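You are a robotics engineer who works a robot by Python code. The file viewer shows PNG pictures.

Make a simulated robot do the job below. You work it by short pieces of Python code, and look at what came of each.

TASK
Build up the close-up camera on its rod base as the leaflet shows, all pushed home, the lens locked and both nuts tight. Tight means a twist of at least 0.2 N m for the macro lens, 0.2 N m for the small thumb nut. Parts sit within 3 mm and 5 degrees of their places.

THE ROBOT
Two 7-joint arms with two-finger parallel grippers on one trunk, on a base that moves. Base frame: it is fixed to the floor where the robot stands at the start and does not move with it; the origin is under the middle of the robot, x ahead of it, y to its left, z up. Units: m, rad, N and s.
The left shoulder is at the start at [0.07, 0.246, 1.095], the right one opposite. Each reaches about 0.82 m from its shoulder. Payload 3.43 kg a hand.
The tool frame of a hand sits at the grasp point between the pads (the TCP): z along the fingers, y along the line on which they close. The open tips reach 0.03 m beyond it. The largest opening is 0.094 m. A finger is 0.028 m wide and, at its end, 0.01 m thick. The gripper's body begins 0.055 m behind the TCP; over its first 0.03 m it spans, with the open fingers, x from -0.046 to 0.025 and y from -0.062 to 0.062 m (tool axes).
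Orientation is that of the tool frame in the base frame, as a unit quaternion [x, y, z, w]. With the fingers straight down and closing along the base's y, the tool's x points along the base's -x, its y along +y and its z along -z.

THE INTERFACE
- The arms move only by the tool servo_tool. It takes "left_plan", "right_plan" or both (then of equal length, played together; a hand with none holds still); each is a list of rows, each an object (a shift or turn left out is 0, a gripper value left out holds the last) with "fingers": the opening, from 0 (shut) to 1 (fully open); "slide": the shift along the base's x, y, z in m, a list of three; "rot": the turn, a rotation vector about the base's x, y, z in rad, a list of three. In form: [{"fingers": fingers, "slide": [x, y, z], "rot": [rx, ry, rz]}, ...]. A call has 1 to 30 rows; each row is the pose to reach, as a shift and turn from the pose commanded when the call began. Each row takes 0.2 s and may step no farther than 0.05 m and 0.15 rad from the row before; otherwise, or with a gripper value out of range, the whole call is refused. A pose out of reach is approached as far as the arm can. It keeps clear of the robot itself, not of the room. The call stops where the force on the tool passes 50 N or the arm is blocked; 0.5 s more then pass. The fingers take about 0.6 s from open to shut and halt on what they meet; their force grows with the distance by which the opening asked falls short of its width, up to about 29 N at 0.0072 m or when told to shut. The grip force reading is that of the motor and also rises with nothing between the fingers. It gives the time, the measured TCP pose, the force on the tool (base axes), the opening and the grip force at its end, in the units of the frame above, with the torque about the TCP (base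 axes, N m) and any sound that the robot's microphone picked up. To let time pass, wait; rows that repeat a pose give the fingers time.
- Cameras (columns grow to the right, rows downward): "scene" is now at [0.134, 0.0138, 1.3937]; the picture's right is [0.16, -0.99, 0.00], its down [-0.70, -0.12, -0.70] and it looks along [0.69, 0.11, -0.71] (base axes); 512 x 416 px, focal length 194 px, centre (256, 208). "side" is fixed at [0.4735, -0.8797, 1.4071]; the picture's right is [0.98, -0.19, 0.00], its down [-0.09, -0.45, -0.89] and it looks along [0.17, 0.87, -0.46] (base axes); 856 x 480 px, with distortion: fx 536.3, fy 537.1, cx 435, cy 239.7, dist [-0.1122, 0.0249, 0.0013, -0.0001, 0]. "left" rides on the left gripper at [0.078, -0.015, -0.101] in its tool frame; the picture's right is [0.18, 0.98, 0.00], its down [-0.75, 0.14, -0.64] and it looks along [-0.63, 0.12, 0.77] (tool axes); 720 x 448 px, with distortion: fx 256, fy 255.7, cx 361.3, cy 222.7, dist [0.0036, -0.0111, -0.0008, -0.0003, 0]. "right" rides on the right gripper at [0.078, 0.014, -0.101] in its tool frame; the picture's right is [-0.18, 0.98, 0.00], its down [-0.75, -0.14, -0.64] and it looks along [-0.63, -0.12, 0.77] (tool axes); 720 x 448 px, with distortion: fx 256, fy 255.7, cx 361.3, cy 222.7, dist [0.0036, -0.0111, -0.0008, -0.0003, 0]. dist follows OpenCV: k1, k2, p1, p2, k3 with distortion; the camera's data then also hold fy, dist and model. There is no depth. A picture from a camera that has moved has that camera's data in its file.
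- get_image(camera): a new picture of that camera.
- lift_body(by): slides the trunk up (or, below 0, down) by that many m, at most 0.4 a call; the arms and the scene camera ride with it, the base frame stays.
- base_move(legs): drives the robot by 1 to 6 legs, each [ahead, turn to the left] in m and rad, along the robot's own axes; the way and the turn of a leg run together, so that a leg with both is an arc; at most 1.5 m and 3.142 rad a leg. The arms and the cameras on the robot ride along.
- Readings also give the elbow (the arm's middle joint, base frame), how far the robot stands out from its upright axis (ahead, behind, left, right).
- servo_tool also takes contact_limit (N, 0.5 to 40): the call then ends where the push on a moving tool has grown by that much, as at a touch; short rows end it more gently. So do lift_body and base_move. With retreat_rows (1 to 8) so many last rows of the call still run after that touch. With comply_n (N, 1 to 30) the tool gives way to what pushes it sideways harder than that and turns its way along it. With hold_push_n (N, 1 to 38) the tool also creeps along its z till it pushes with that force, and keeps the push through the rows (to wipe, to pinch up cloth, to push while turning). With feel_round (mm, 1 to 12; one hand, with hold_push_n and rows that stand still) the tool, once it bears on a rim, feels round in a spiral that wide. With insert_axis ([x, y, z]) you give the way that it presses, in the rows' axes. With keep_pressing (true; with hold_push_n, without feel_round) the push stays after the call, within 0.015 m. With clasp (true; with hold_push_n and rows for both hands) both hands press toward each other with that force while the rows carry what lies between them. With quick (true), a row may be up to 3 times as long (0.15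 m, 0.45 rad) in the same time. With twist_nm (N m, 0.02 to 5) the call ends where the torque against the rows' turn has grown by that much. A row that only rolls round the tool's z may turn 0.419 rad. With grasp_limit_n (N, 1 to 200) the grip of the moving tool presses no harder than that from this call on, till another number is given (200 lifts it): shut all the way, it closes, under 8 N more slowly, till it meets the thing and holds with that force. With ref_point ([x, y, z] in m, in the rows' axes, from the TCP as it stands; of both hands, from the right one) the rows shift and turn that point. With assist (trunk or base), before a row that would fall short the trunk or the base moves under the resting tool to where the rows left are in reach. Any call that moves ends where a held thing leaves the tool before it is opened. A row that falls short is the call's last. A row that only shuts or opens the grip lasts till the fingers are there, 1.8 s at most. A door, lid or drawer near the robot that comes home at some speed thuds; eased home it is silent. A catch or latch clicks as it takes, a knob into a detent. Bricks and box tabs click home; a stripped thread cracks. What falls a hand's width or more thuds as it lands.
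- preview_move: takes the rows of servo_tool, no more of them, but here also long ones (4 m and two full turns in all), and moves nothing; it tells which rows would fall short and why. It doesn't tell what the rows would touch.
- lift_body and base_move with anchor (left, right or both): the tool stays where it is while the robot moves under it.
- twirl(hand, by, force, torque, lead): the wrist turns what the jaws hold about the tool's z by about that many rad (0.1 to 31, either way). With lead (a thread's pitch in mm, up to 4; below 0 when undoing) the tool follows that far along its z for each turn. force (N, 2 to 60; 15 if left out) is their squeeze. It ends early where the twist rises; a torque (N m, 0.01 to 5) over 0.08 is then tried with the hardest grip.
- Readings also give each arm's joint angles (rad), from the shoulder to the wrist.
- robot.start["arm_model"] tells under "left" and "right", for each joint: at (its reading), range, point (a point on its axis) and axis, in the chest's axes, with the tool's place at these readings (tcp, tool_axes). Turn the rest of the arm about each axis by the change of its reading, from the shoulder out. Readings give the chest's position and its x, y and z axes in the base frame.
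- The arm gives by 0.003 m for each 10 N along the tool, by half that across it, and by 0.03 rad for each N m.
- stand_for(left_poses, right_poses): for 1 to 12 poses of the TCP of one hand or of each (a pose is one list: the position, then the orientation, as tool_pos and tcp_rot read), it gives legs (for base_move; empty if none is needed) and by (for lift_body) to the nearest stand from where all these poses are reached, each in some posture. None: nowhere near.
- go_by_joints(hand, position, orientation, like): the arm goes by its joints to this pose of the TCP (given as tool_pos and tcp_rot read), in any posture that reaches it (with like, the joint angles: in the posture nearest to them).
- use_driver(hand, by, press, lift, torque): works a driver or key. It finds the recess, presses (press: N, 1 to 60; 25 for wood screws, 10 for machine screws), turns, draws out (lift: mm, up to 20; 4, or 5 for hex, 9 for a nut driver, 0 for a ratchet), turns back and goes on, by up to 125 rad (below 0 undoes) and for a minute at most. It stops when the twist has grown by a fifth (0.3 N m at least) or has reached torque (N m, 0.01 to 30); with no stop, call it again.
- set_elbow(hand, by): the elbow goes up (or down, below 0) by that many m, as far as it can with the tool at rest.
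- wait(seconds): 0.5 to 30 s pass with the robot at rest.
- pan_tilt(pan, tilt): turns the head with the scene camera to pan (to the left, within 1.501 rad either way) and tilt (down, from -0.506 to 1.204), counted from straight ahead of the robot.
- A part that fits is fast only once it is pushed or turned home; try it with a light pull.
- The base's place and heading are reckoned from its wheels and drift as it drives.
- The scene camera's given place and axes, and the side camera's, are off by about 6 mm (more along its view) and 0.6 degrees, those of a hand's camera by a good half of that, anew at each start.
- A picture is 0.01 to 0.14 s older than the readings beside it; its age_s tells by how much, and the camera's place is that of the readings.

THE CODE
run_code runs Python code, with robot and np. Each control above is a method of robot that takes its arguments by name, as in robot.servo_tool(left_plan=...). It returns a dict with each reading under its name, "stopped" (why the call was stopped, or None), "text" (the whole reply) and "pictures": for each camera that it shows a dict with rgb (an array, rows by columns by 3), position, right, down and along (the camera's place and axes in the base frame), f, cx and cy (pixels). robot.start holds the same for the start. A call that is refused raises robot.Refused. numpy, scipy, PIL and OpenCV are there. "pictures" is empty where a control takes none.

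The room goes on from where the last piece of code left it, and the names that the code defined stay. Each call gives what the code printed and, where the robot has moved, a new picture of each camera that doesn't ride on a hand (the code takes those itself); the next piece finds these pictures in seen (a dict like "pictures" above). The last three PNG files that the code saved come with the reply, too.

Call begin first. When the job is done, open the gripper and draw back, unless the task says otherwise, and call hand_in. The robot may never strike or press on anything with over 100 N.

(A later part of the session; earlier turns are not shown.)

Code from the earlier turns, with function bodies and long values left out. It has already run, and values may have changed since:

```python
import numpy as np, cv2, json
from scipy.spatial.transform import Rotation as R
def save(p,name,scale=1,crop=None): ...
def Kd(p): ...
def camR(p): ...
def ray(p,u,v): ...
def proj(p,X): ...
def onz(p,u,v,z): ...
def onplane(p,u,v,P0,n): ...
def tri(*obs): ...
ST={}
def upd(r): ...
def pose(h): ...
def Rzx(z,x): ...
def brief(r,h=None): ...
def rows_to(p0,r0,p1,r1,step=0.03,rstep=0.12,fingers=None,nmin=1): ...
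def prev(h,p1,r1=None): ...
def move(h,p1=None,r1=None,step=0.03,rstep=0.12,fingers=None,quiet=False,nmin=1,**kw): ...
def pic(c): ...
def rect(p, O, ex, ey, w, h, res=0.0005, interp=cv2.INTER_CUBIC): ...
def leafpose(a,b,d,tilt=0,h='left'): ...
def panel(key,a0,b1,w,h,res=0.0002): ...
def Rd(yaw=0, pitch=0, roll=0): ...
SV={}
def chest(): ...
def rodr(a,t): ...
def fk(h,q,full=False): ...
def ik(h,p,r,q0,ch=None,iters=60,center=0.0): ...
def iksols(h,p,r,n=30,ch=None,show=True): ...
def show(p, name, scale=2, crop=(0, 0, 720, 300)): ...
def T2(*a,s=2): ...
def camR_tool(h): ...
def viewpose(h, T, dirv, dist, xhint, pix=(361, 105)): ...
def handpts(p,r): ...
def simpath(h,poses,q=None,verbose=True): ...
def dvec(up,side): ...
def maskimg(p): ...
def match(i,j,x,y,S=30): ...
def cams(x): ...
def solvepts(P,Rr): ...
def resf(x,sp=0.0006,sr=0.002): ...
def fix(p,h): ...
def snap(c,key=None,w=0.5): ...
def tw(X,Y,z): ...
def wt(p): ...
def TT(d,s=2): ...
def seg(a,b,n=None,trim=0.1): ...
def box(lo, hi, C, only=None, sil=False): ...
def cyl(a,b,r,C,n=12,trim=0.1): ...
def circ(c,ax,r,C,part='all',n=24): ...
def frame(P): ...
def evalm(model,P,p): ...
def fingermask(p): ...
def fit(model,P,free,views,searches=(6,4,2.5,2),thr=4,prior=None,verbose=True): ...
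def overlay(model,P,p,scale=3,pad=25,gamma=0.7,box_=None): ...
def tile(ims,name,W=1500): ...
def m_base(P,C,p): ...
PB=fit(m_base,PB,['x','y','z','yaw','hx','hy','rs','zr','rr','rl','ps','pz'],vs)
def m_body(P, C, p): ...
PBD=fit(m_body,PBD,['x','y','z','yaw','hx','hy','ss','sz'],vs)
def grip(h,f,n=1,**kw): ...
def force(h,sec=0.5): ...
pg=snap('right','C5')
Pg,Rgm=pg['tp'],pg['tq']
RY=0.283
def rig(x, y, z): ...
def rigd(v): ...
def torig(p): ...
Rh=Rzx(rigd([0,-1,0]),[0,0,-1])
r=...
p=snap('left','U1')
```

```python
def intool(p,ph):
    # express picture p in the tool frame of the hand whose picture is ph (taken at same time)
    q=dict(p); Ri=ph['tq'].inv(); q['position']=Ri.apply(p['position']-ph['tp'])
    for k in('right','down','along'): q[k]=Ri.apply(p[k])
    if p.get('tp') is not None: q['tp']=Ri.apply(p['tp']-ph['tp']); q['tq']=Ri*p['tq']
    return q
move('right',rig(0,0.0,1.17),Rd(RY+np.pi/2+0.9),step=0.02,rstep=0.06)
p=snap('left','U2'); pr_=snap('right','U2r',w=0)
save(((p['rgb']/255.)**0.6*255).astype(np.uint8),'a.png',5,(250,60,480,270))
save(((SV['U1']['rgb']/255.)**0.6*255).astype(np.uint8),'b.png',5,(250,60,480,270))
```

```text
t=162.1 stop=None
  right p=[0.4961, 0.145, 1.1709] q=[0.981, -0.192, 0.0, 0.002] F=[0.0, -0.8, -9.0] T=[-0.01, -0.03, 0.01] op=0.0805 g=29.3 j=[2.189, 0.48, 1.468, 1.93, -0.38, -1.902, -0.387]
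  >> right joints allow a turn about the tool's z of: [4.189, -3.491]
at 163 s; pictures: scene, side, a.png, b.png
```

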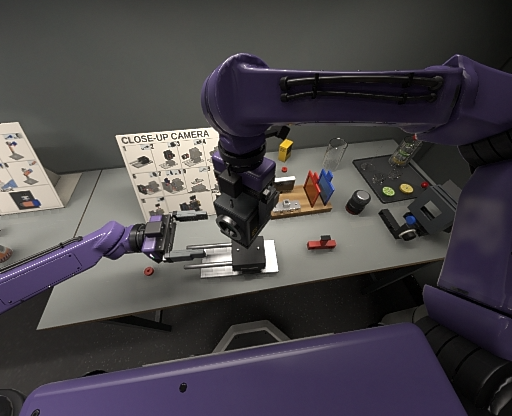

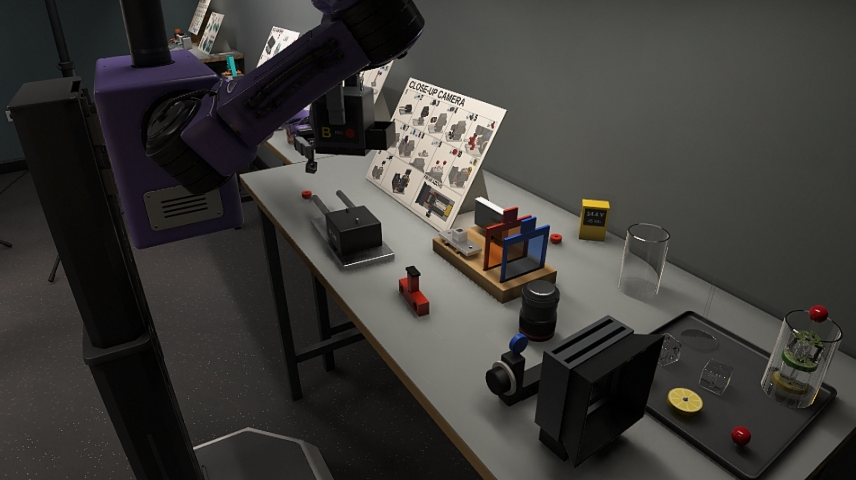

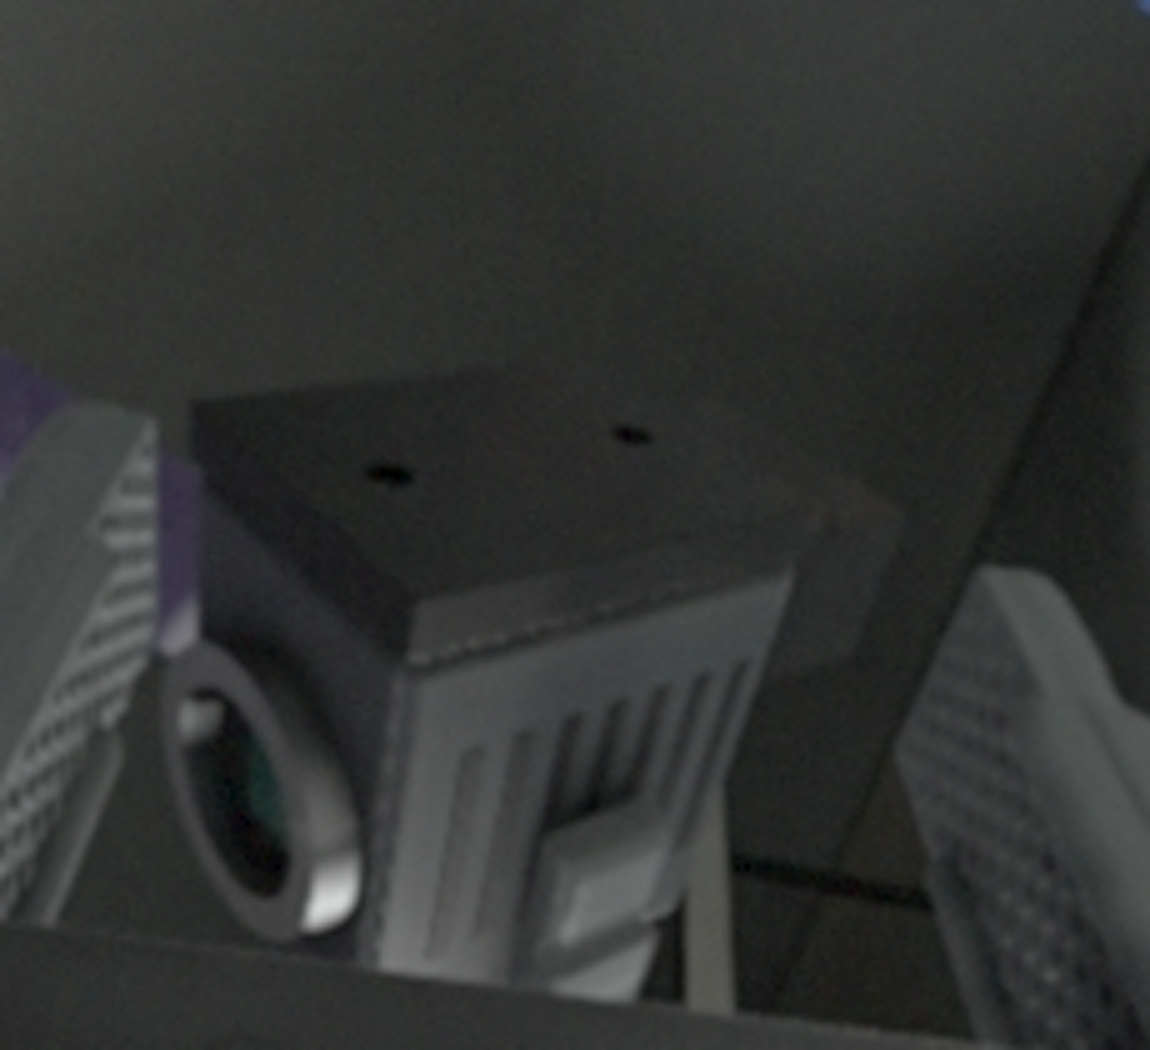

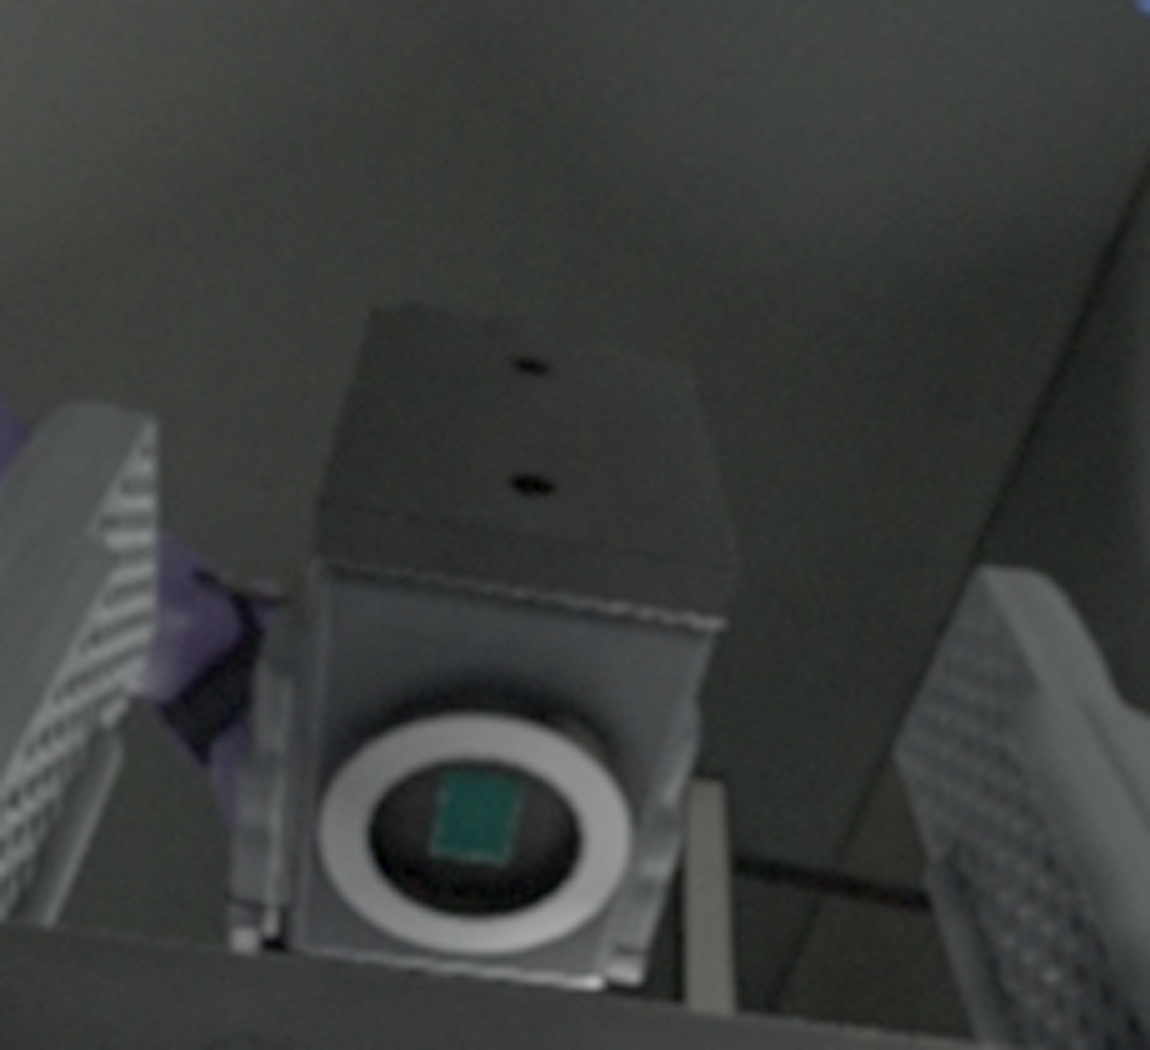

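```python
u1=intool(SV['U1'],SV['U1r']); u2=intool(SV['U2'],SV['U2r'])
def px(u,v,s=5,o=(250,60)): return ((u+0.5)/s-0.5+o[0],(v+0.5)/s-0.5+o[1])
hF=tri((u1,*px(531,485)),(u2,*px(388,474))); hB=tri((u1,*px(530,366)),(u2,*px(631,435)))
print(hF,hB,np.linalg.norm(hF[0]-hB[0]))
print('corner',tri((u1,*px(321,494)),(u2,*px(191,403))),tri((u1,*px(740,560)),(u2,*px(414,601))))
print('mount',tri((u1,*px(476,835)),(u2,*px(236,792))))
# stud in right cam
q=intool(SV['U2r'],SV['U2r']); save(SV['U2r'],'a.png',3,(200,0,500,280))
print('expected body centre in tool',Rgm.inv().apply(np.array([PBD['x'],PBD['y'],PBD['z']])-Pg))
```

```text
(array([-0.0314,  0.    ,  0.0912]), [0.3, 0.3]) (array([0.03  , 0.0003, 0.0907]), [0.3, 0.3]) 0.061362081770256864
corner (array([-0.0513,  0.0368,  0.0916]), [0.4, 0.4]) (array([-0.0513, -0.0382,  0.0921]), [0.7, 0.7])
mount (array([-0.06  , -0.0003,  0.0268]), [0.3, 0.3])
expected body centre in tool [-0.0021  0.0005 -0.0231]
at 163 s; pictures: a.png
```

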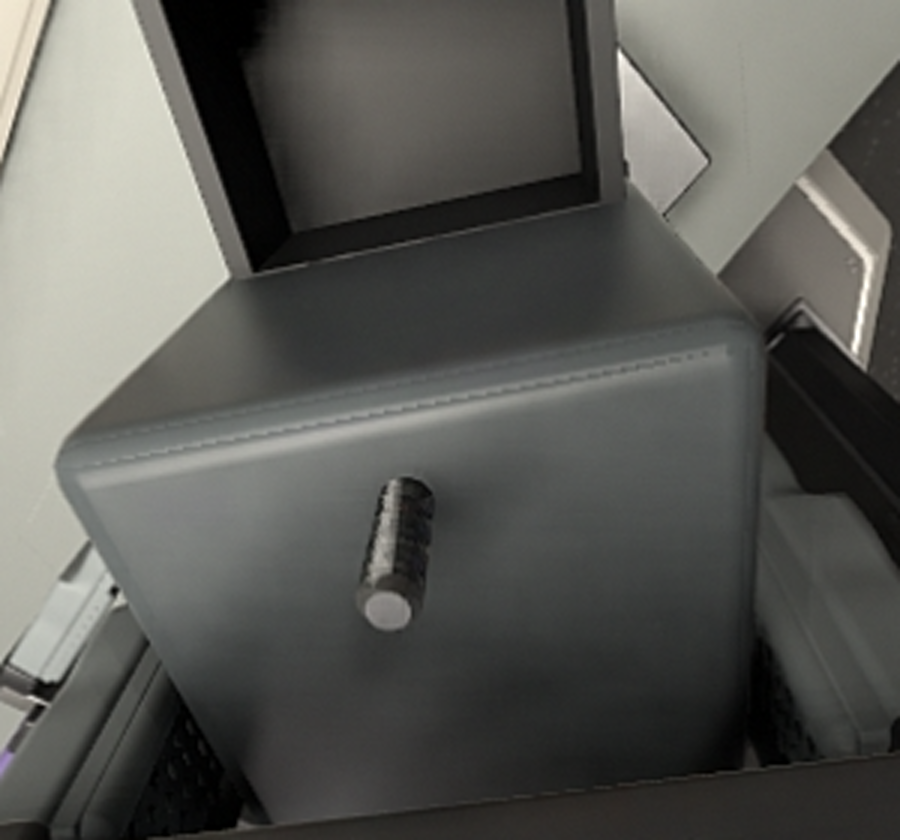

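```python
Rw=Rd(RY-np.pi/2,1.15)
move('left',rig(0,0.17,1.06),Rh,quiet=True)
move('left',rig(0,0.14,1.005),Rw)
Rp=Rd(RY+np.pi/2)
move('right',rig(0,-0.001,1.10),Rp,step=0.02,rstep=0.06,quiet=True)
move('right',rig(0,-0.001,1.045),Rp,step=0.015,quiet=True)
move('right',rig(0,-0.001,1.037),Rp,step=0.005)
p=snap('left','U3'); pr_=snap('right','U3r',w=0)
def mark(p,pts,box_,scale=4,gamma=0.6,col=(0,255,0)):
    x0,y0,x1,y1=box_
    im=cv2.resize((((p['rgb'][y0:y1,x0:x1]/255.)**gamma)*255).astype(np.uint8),None,fx=scale,fy=scale,interpolation=cv2.INTER_CUBIC)
    if len(pts):
      for u,v in proj(p,pts): cv2.circle(im,(int(round(((u-x0+0.5)*scale-0.5)*4)),int(round(((v-y0+0.5)*scale-0.5)*4))),8,col,-1,cv2.LINE_AA,2)
    return im
pts=[rig(0,s*0.03,0.9393) for s in(-1,1)]+[rig(s*0.045,0.05,0.9275) for s in(-1,1)]+[pr_['tp']+pr_['tq'].apply([-0.051,s*0.038,0.091]) for s in(-1,1)]
save(mark(p,pts,(230,0,530,260)),'a.png'); print(torig(pr_['tp']))
```

```text
t=164.9 stop=None
  left p=[0.4587, 0.281, 1.0051] q=[0.502, 0.673, -0.327, 0.434] F=[0.1, -0.7, 0.1] T=[-0.01, -0.03, -0.03] op=0.0939 g=0.1 j=[1.328, 1.342, 1.468, 2.21, -0.412, -0.82, -1.222]
  >> left joints allow a turn about the tool's z of: [1.92, -5.411]
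t=170.7 stop=None
  right p=[0.4983, 0.1453, 1.0376] q=[0.798, -0.603, 0.001, 0.0] F=[0.4, 0.0, -8.1] T=[0.0, 0.01, -0.05] op=0.0805 g=28.9 j=[2.176, 0.408, 1.14, 2.072, -0.735, -1.412, 0.351]
  >> right joints allow a turn about the tool's z of: [3.84, -4.189]
[ 0.0017 -0.0018  1.0375]
at 171 s; pictures: scene, side, a.png
```

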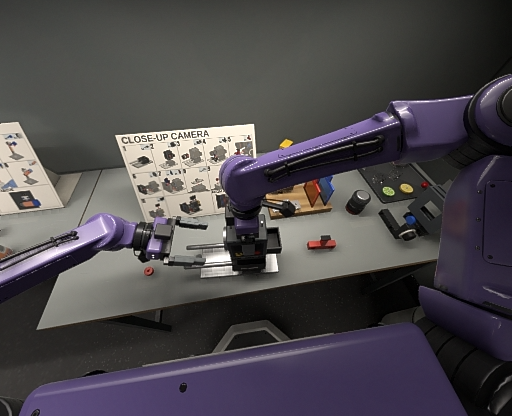

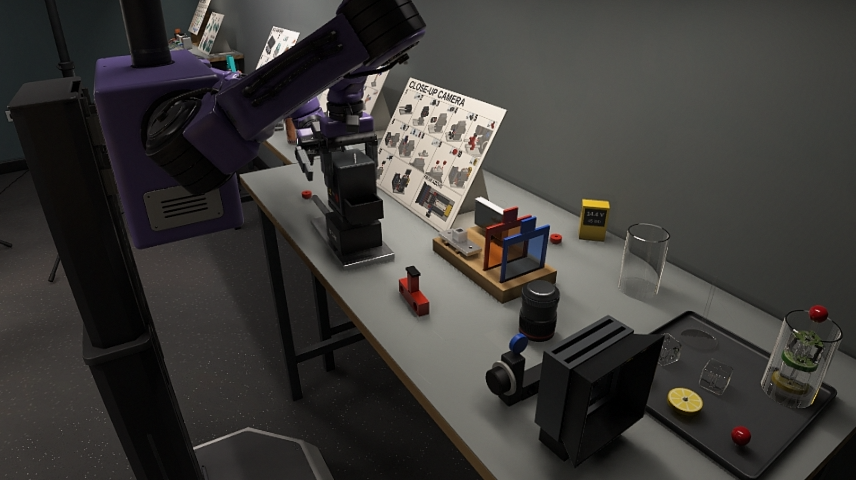

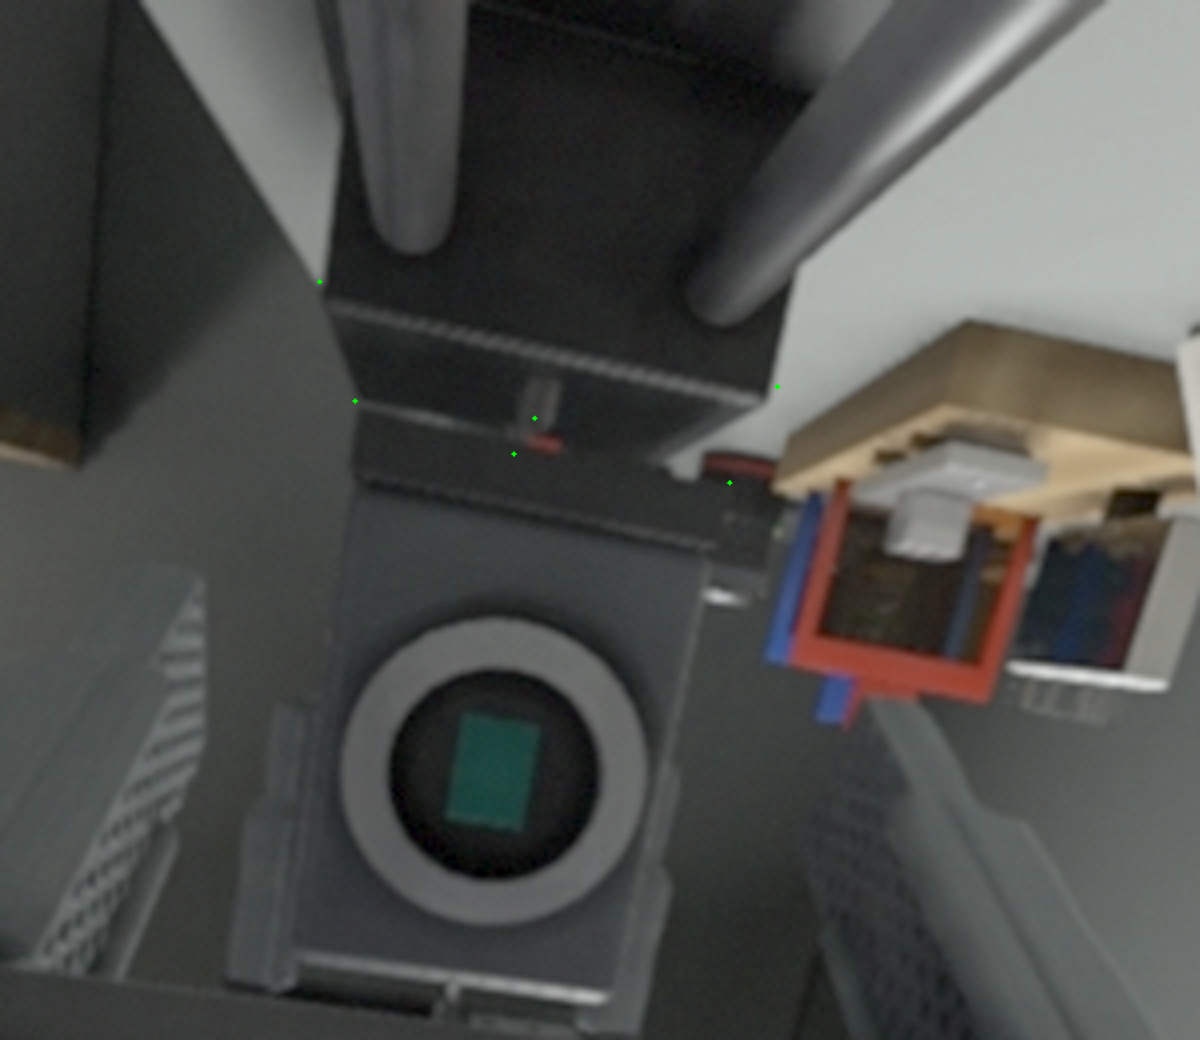

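```python
def rel(h,d=(0,0,0),rot=(0,0,0),n=None,step=0.01,quiet=False,fingers=None,hold=0,**kw):
    d=np.array(d,float); rot=np.array(rot,float)
    n=n or max(1,int(np.ceil(np.linalg.norm(d)/step)),int(np.ceil(np.linalg.norm(rot)/0.1)))
    rows=[{'slide':(d*i/n).tolist(),'rot':(rot*i/n).tolist()} for i in range(1,n+1)]
    rows+=[dict(rows[-1]) for _ in range(hold)]
    if fingers is not None:
        for x in rows: x['fingers']=fingers
    r=upd(robot.servo_tool(**{h+'_plan':rows},**kw))
    if not quiet or r['stopped']: brief(r,h); print('   rig',torig(pose(h)[0]),'Frig',R.from_rotvec([0,0,-RY]).apply(r[h+'_wrist_force']).round(1))
    return r
rel('right',rigd([-0.001,0.0005,0]),n=1)
r=rel('right',[0,0,-0.022],step=0.002,contact_limit=7)
print(force('right'))
p=snap('left','U4'); save(mark(p,[],(230,0,530,260)),'a.png')
```

```text
t=171.7 stop=None
  right p=[0.4961, 0.1453, 1.0379] q=[0.798, -0.603, 0.002, 0.0] F=[0.0, -0.4, -9.3] T=[-0.02, -0.03, -0.01] op=0.0805 g=28.7 j=[2.176, 0.407, 1.14, 2.072, -0.737, -1.41, 0.351]
  >> right joints allow a turn about the tool's z of: [3.84, -4.189]
   rig [-0.0008 -0.0011  1.0379] Frig [-0.1 -0.4 -9.3]
t=174.4 stop=stopped in row 11 (right hand): the force on the tool changed by as much as was asked; the commanded pose now lies on the row's line, as far along as the tool got
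  right p=[0.4965, 0.1455, 1.0218] q=[0.799, -0.601, 0.003, 0.001] F=[-1.2, -2.9, -6.6] T=[-0.01, 0.01, 0.06] op=0.0805 g=29.0 j=[2.155, 0.393, 1.115, 2.075, -0.777, -1.375, 0.344]
  >> right joints allow a turn about the tool's z of: [3.665, -4.189] | stopped in row 11 (right hand): the force on the tool changed by as much as was asked; the commanded pose now lies on the row's line, as far along as the tool got
   rig [-0.0004 -0.001   1.0218] Frig [-2.  -2.4 -6.6]
(array([-0.6, -1.9, -5.8]), array([0.01, 0.04, 0.06]))
at 175 s; pictures: scene, side, a.png
```

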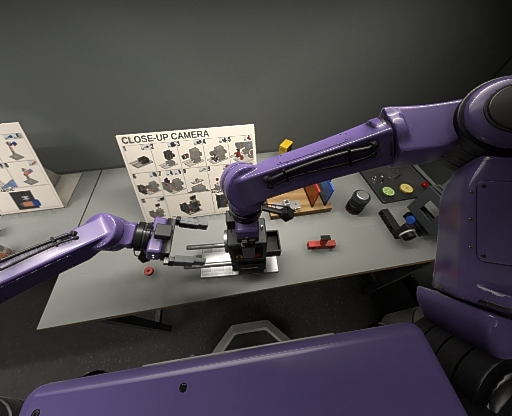

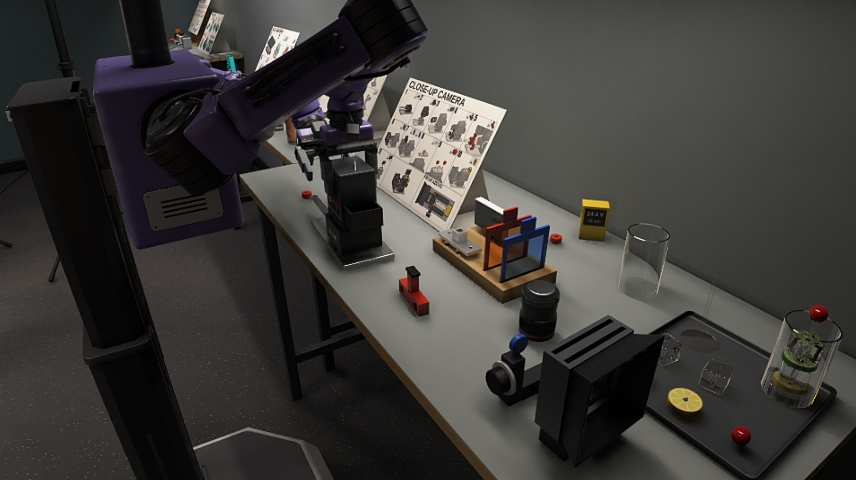

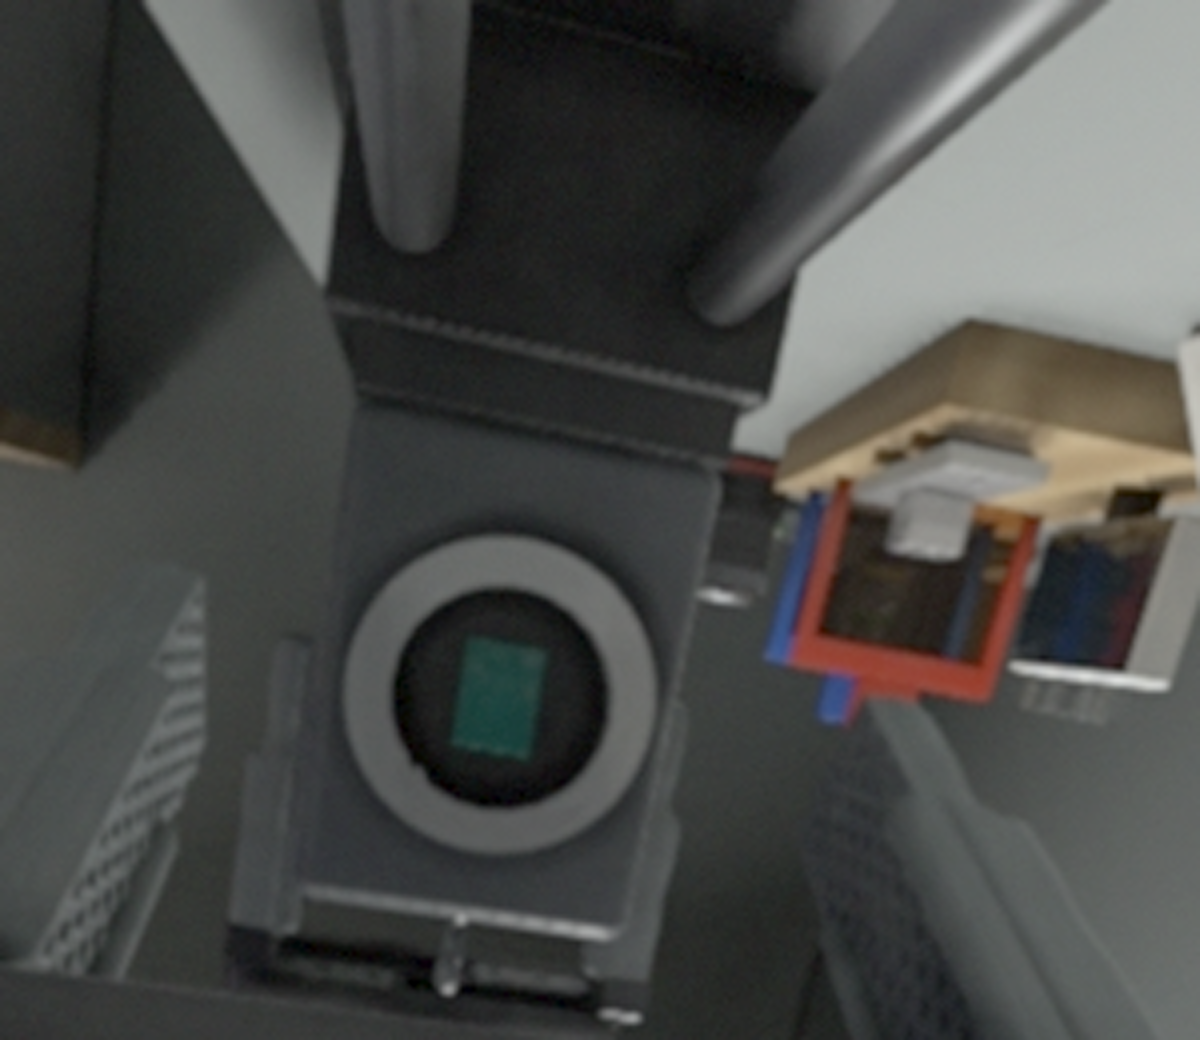

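```python
r=rel('right',[0,0,0],n=10,hold_push_n=22,comply_n=2)
print(force('right'))
p=snap('left','U5'); tile([mark(SV['U4'],[],(290,40,450,160),5),mark(p,[],(290,40,450,160),5)],'a.png',1700)
```

```text
t=177.6 stop=None
  right p=[0.4967, 0.1444, 1.0217] q=[0.799, -0.602, 0.001, 0.0] F=[-1.1, -1.7, 14.3] T=[-0.17, 0.43, 0.16] op=0.0806 g=29.3 j=[2.155, 0.398, 1.11, 2.077, -0.785, -1.365, 0.339]
  >> right joints allow a turn about the tool's z of: [3.665, -4.189]
   rig [-0.0005 -0.0021  1.0217] Frig [-1.5 -1.3 14.3]
(array([-1.1,  1.1,  9.7]), array([ 0.33, -0.47, -0.09]))
at 179 s; pictures: scene, side, a.png
```

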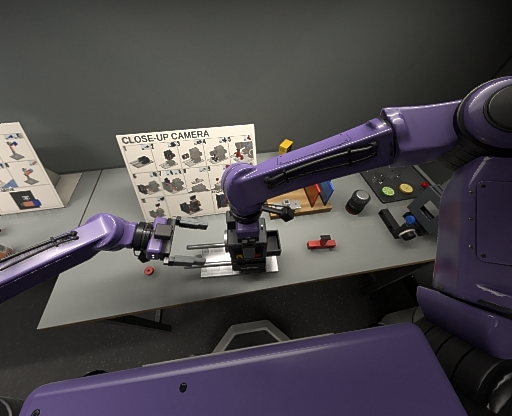

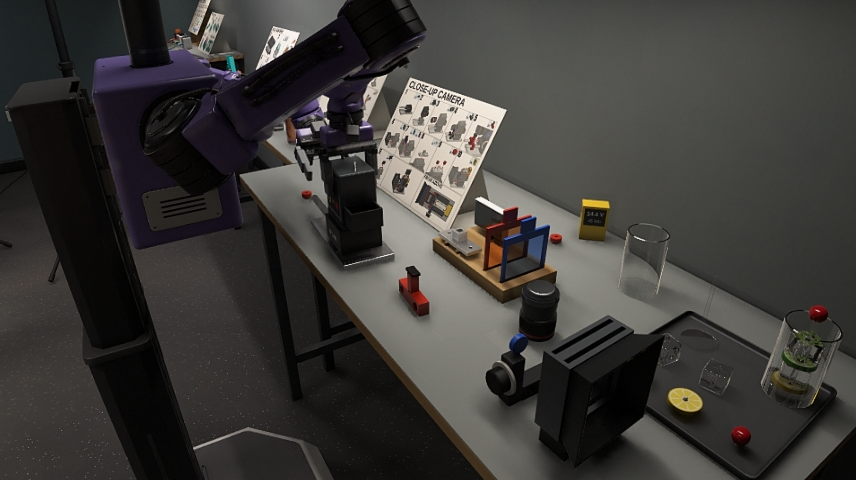

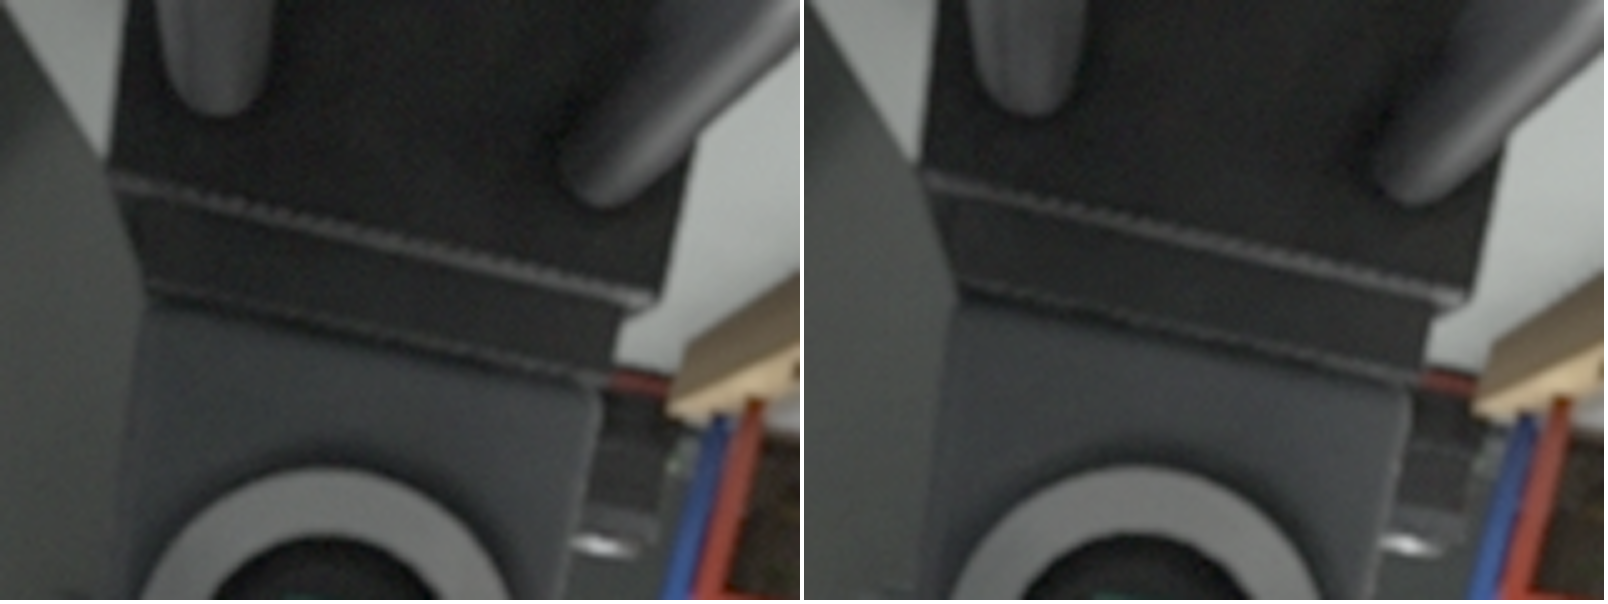

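```python
for i in range(5):
    r=rel('right',[0,0,0.0015],n=1,hold=2,quiet=True); print(r['right_tool_pos'],r['right_wrist_force'],r['right_ft_torque'],[l for l in r['text'].split('\n') if 'sound' in l or 'click' in l])
    if r['right_wrist_force'][2]<-12: break
p=snap('left','U6'); tile([mark(SV['U5'],[],(290,40,450,160),5),mark(p,[],(290,40,450,160),5)],'a.png',1700)
```

```text
[0.4967, 0.1443, 1.0212] [-0.5, 2.2, 3.4] [0.02, 0.33, 0.03] []
[0.4967, 0.1444, 1.0212] [-1.2, -1.4, 6.0] [-0.17, 0.26, 0.12] []
[0.4967, 0.1444, 1.0212] [0.2, 0.0, -2.4] [0.08, 0.1, -0.05] []
[0.4967, 0.1444, 1.0212] [-0.3, -1.0, -3.2] [-0.16, 0.03, 0.01] []
[0.4959, 0.1446, 1.0219] [0.3, 1.5, -8.7] [0.11, -0.02, 0.01] []
at 183 s; pictures: scene, side, a.png
```

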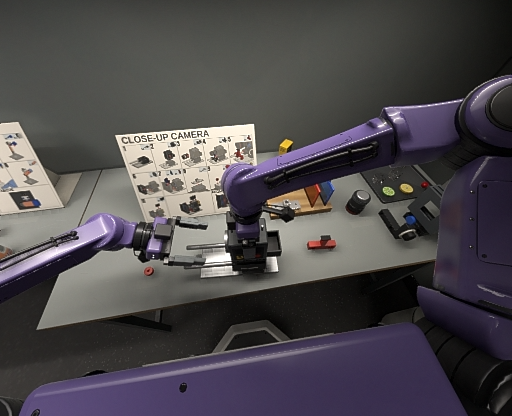

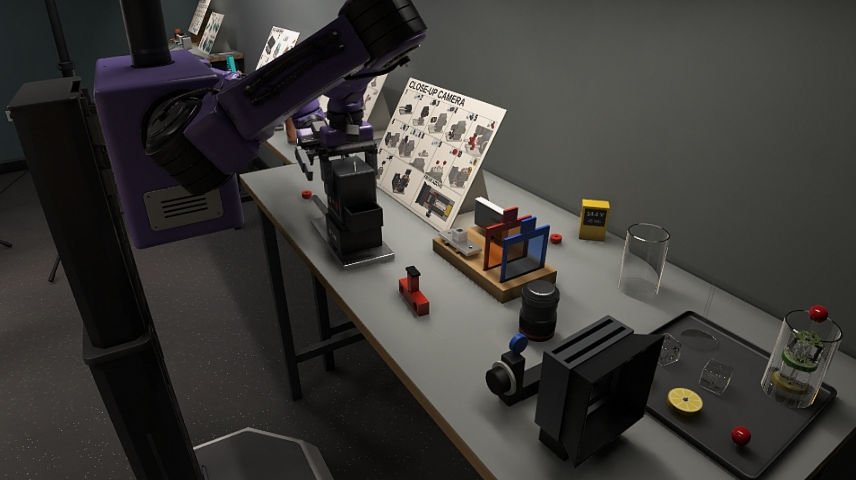

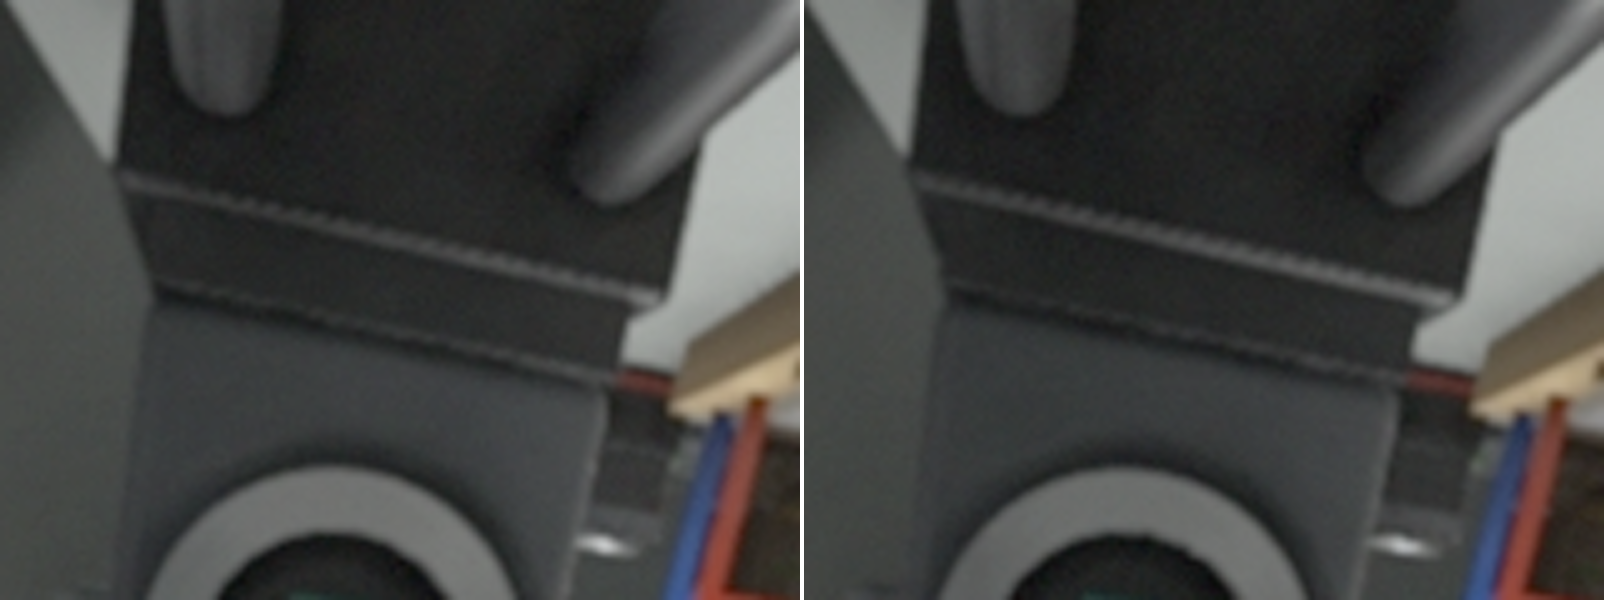

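```python
for i in range(2):
    r=rel('right',[0,0,0.0015],n=1,hold=2,quiet=True); print(r['right_tool_pos'],r['right_wrist_force'],r['right_ft_torque'])
    if r['right_wrist_force'][2]<-13: break
p=snap('left','U7'); tile([mark(SV['U5'],[],(290,0,450,160),5),mark(p,[],(290,0,450,160),5)],'a.png',1700)
```

```text
[0.497, 0.144, 1.0217] [-0.8, -0.6, -9.2] [-0.04, 0.03, 0.03]
[0.4975, 0.145, 1.0237] [0.5, -0.5, -9.0] [-0.01, 0.03, 0.0]
at 185 s; pictures: scene, side, a.png
```

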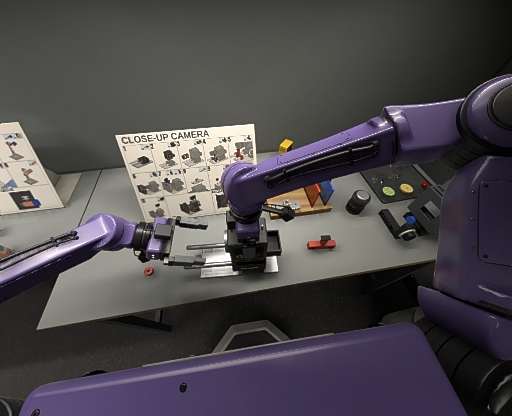

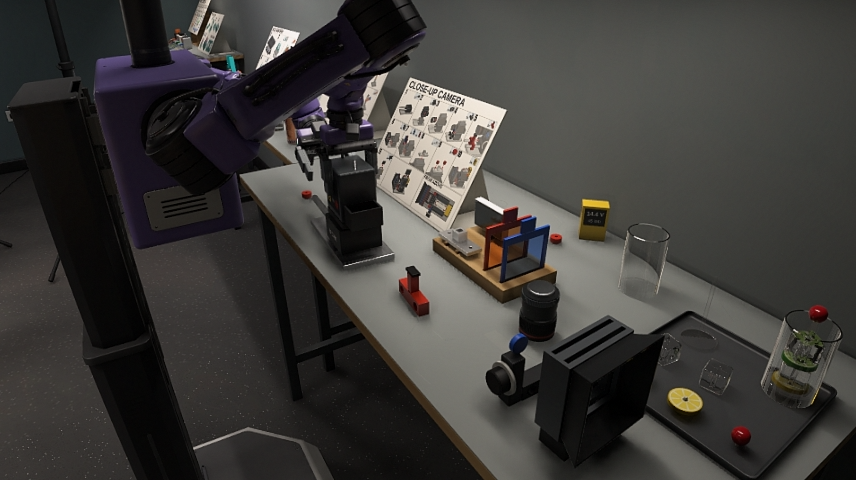

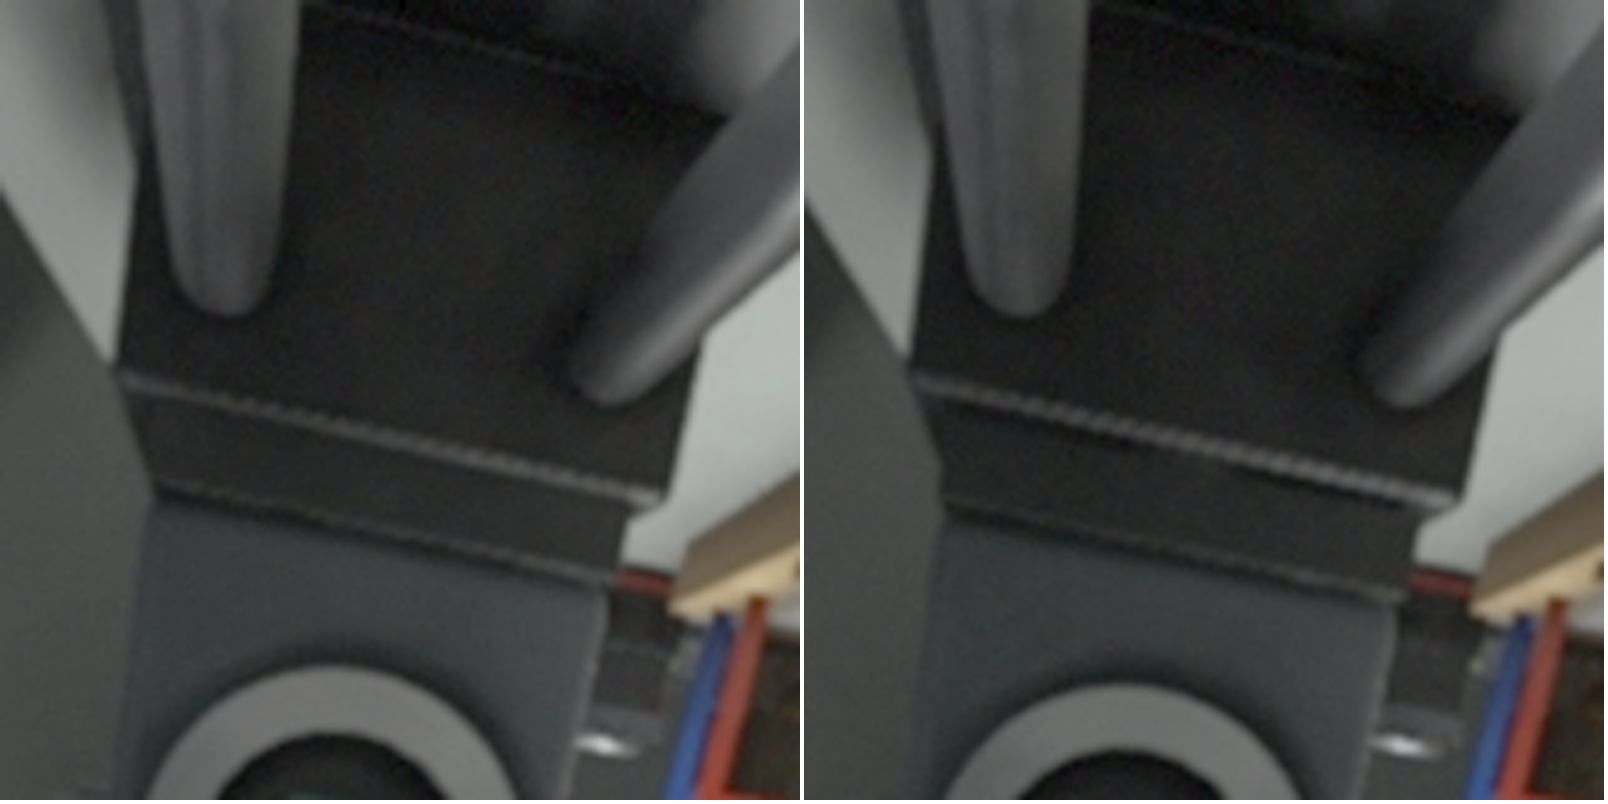

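```python
r=rel('right',[0,0,-0.005],step=0.002,contact_limit=8)
r=rel('right',[0,0,0],n=12,hold_push_n=35)
p=snap('left','U8',w=0); pr_=snap('right','U8r',w=0)
tile([mark(SV['U5'],[],(290,0,450,160),5),mark(p,[],(290,0,450,160),5),mark(SV['U3r'],[],(250,80,450,240),4),mark(pr_,[],(250,80,450,240),4)],'a.png',1700)
```

```text
t=185.5 stop=None
  right p=[0.4965, 0.1439, 1.0199] q=[0.799, -0.602, 0.001, 0.0] F=[-1.2, -1.0, -4.4] T=[0.02, 0.18, -0.01] op=0.0805 g=29.0 j=[2.161, 0.394, 1.105, 2.079, -0.782, -1.36, 0.339]
  >> right joints allow a turn about the tool's z of: [3.665, -4.189]
   rig [-0.0008 -0.0026  1.0199] Frig [-1.4 -0.6 -4.4]
t=188.0 stop=None
  right p=[0.4975, 0.1436, 1.0162] q=[0.799, -0.601, -0.001, -0.002] F=[1.5, -0.6, 23.1] T=[-0.05, 0.21, 0.04] op=0.0805 g=29.1 j=[2.154, 0.391, 1.096, 2.075, -0.796, -1.344, 0.332]
  >> right joints allow a turn about the tool's z of: [3.665, -4.189]
   rig [ 0.0001 -0.0031  1.0162] Frig [ 1.3 -1.  23.1]
at 188 s; pictures: scene, side, a.png
```

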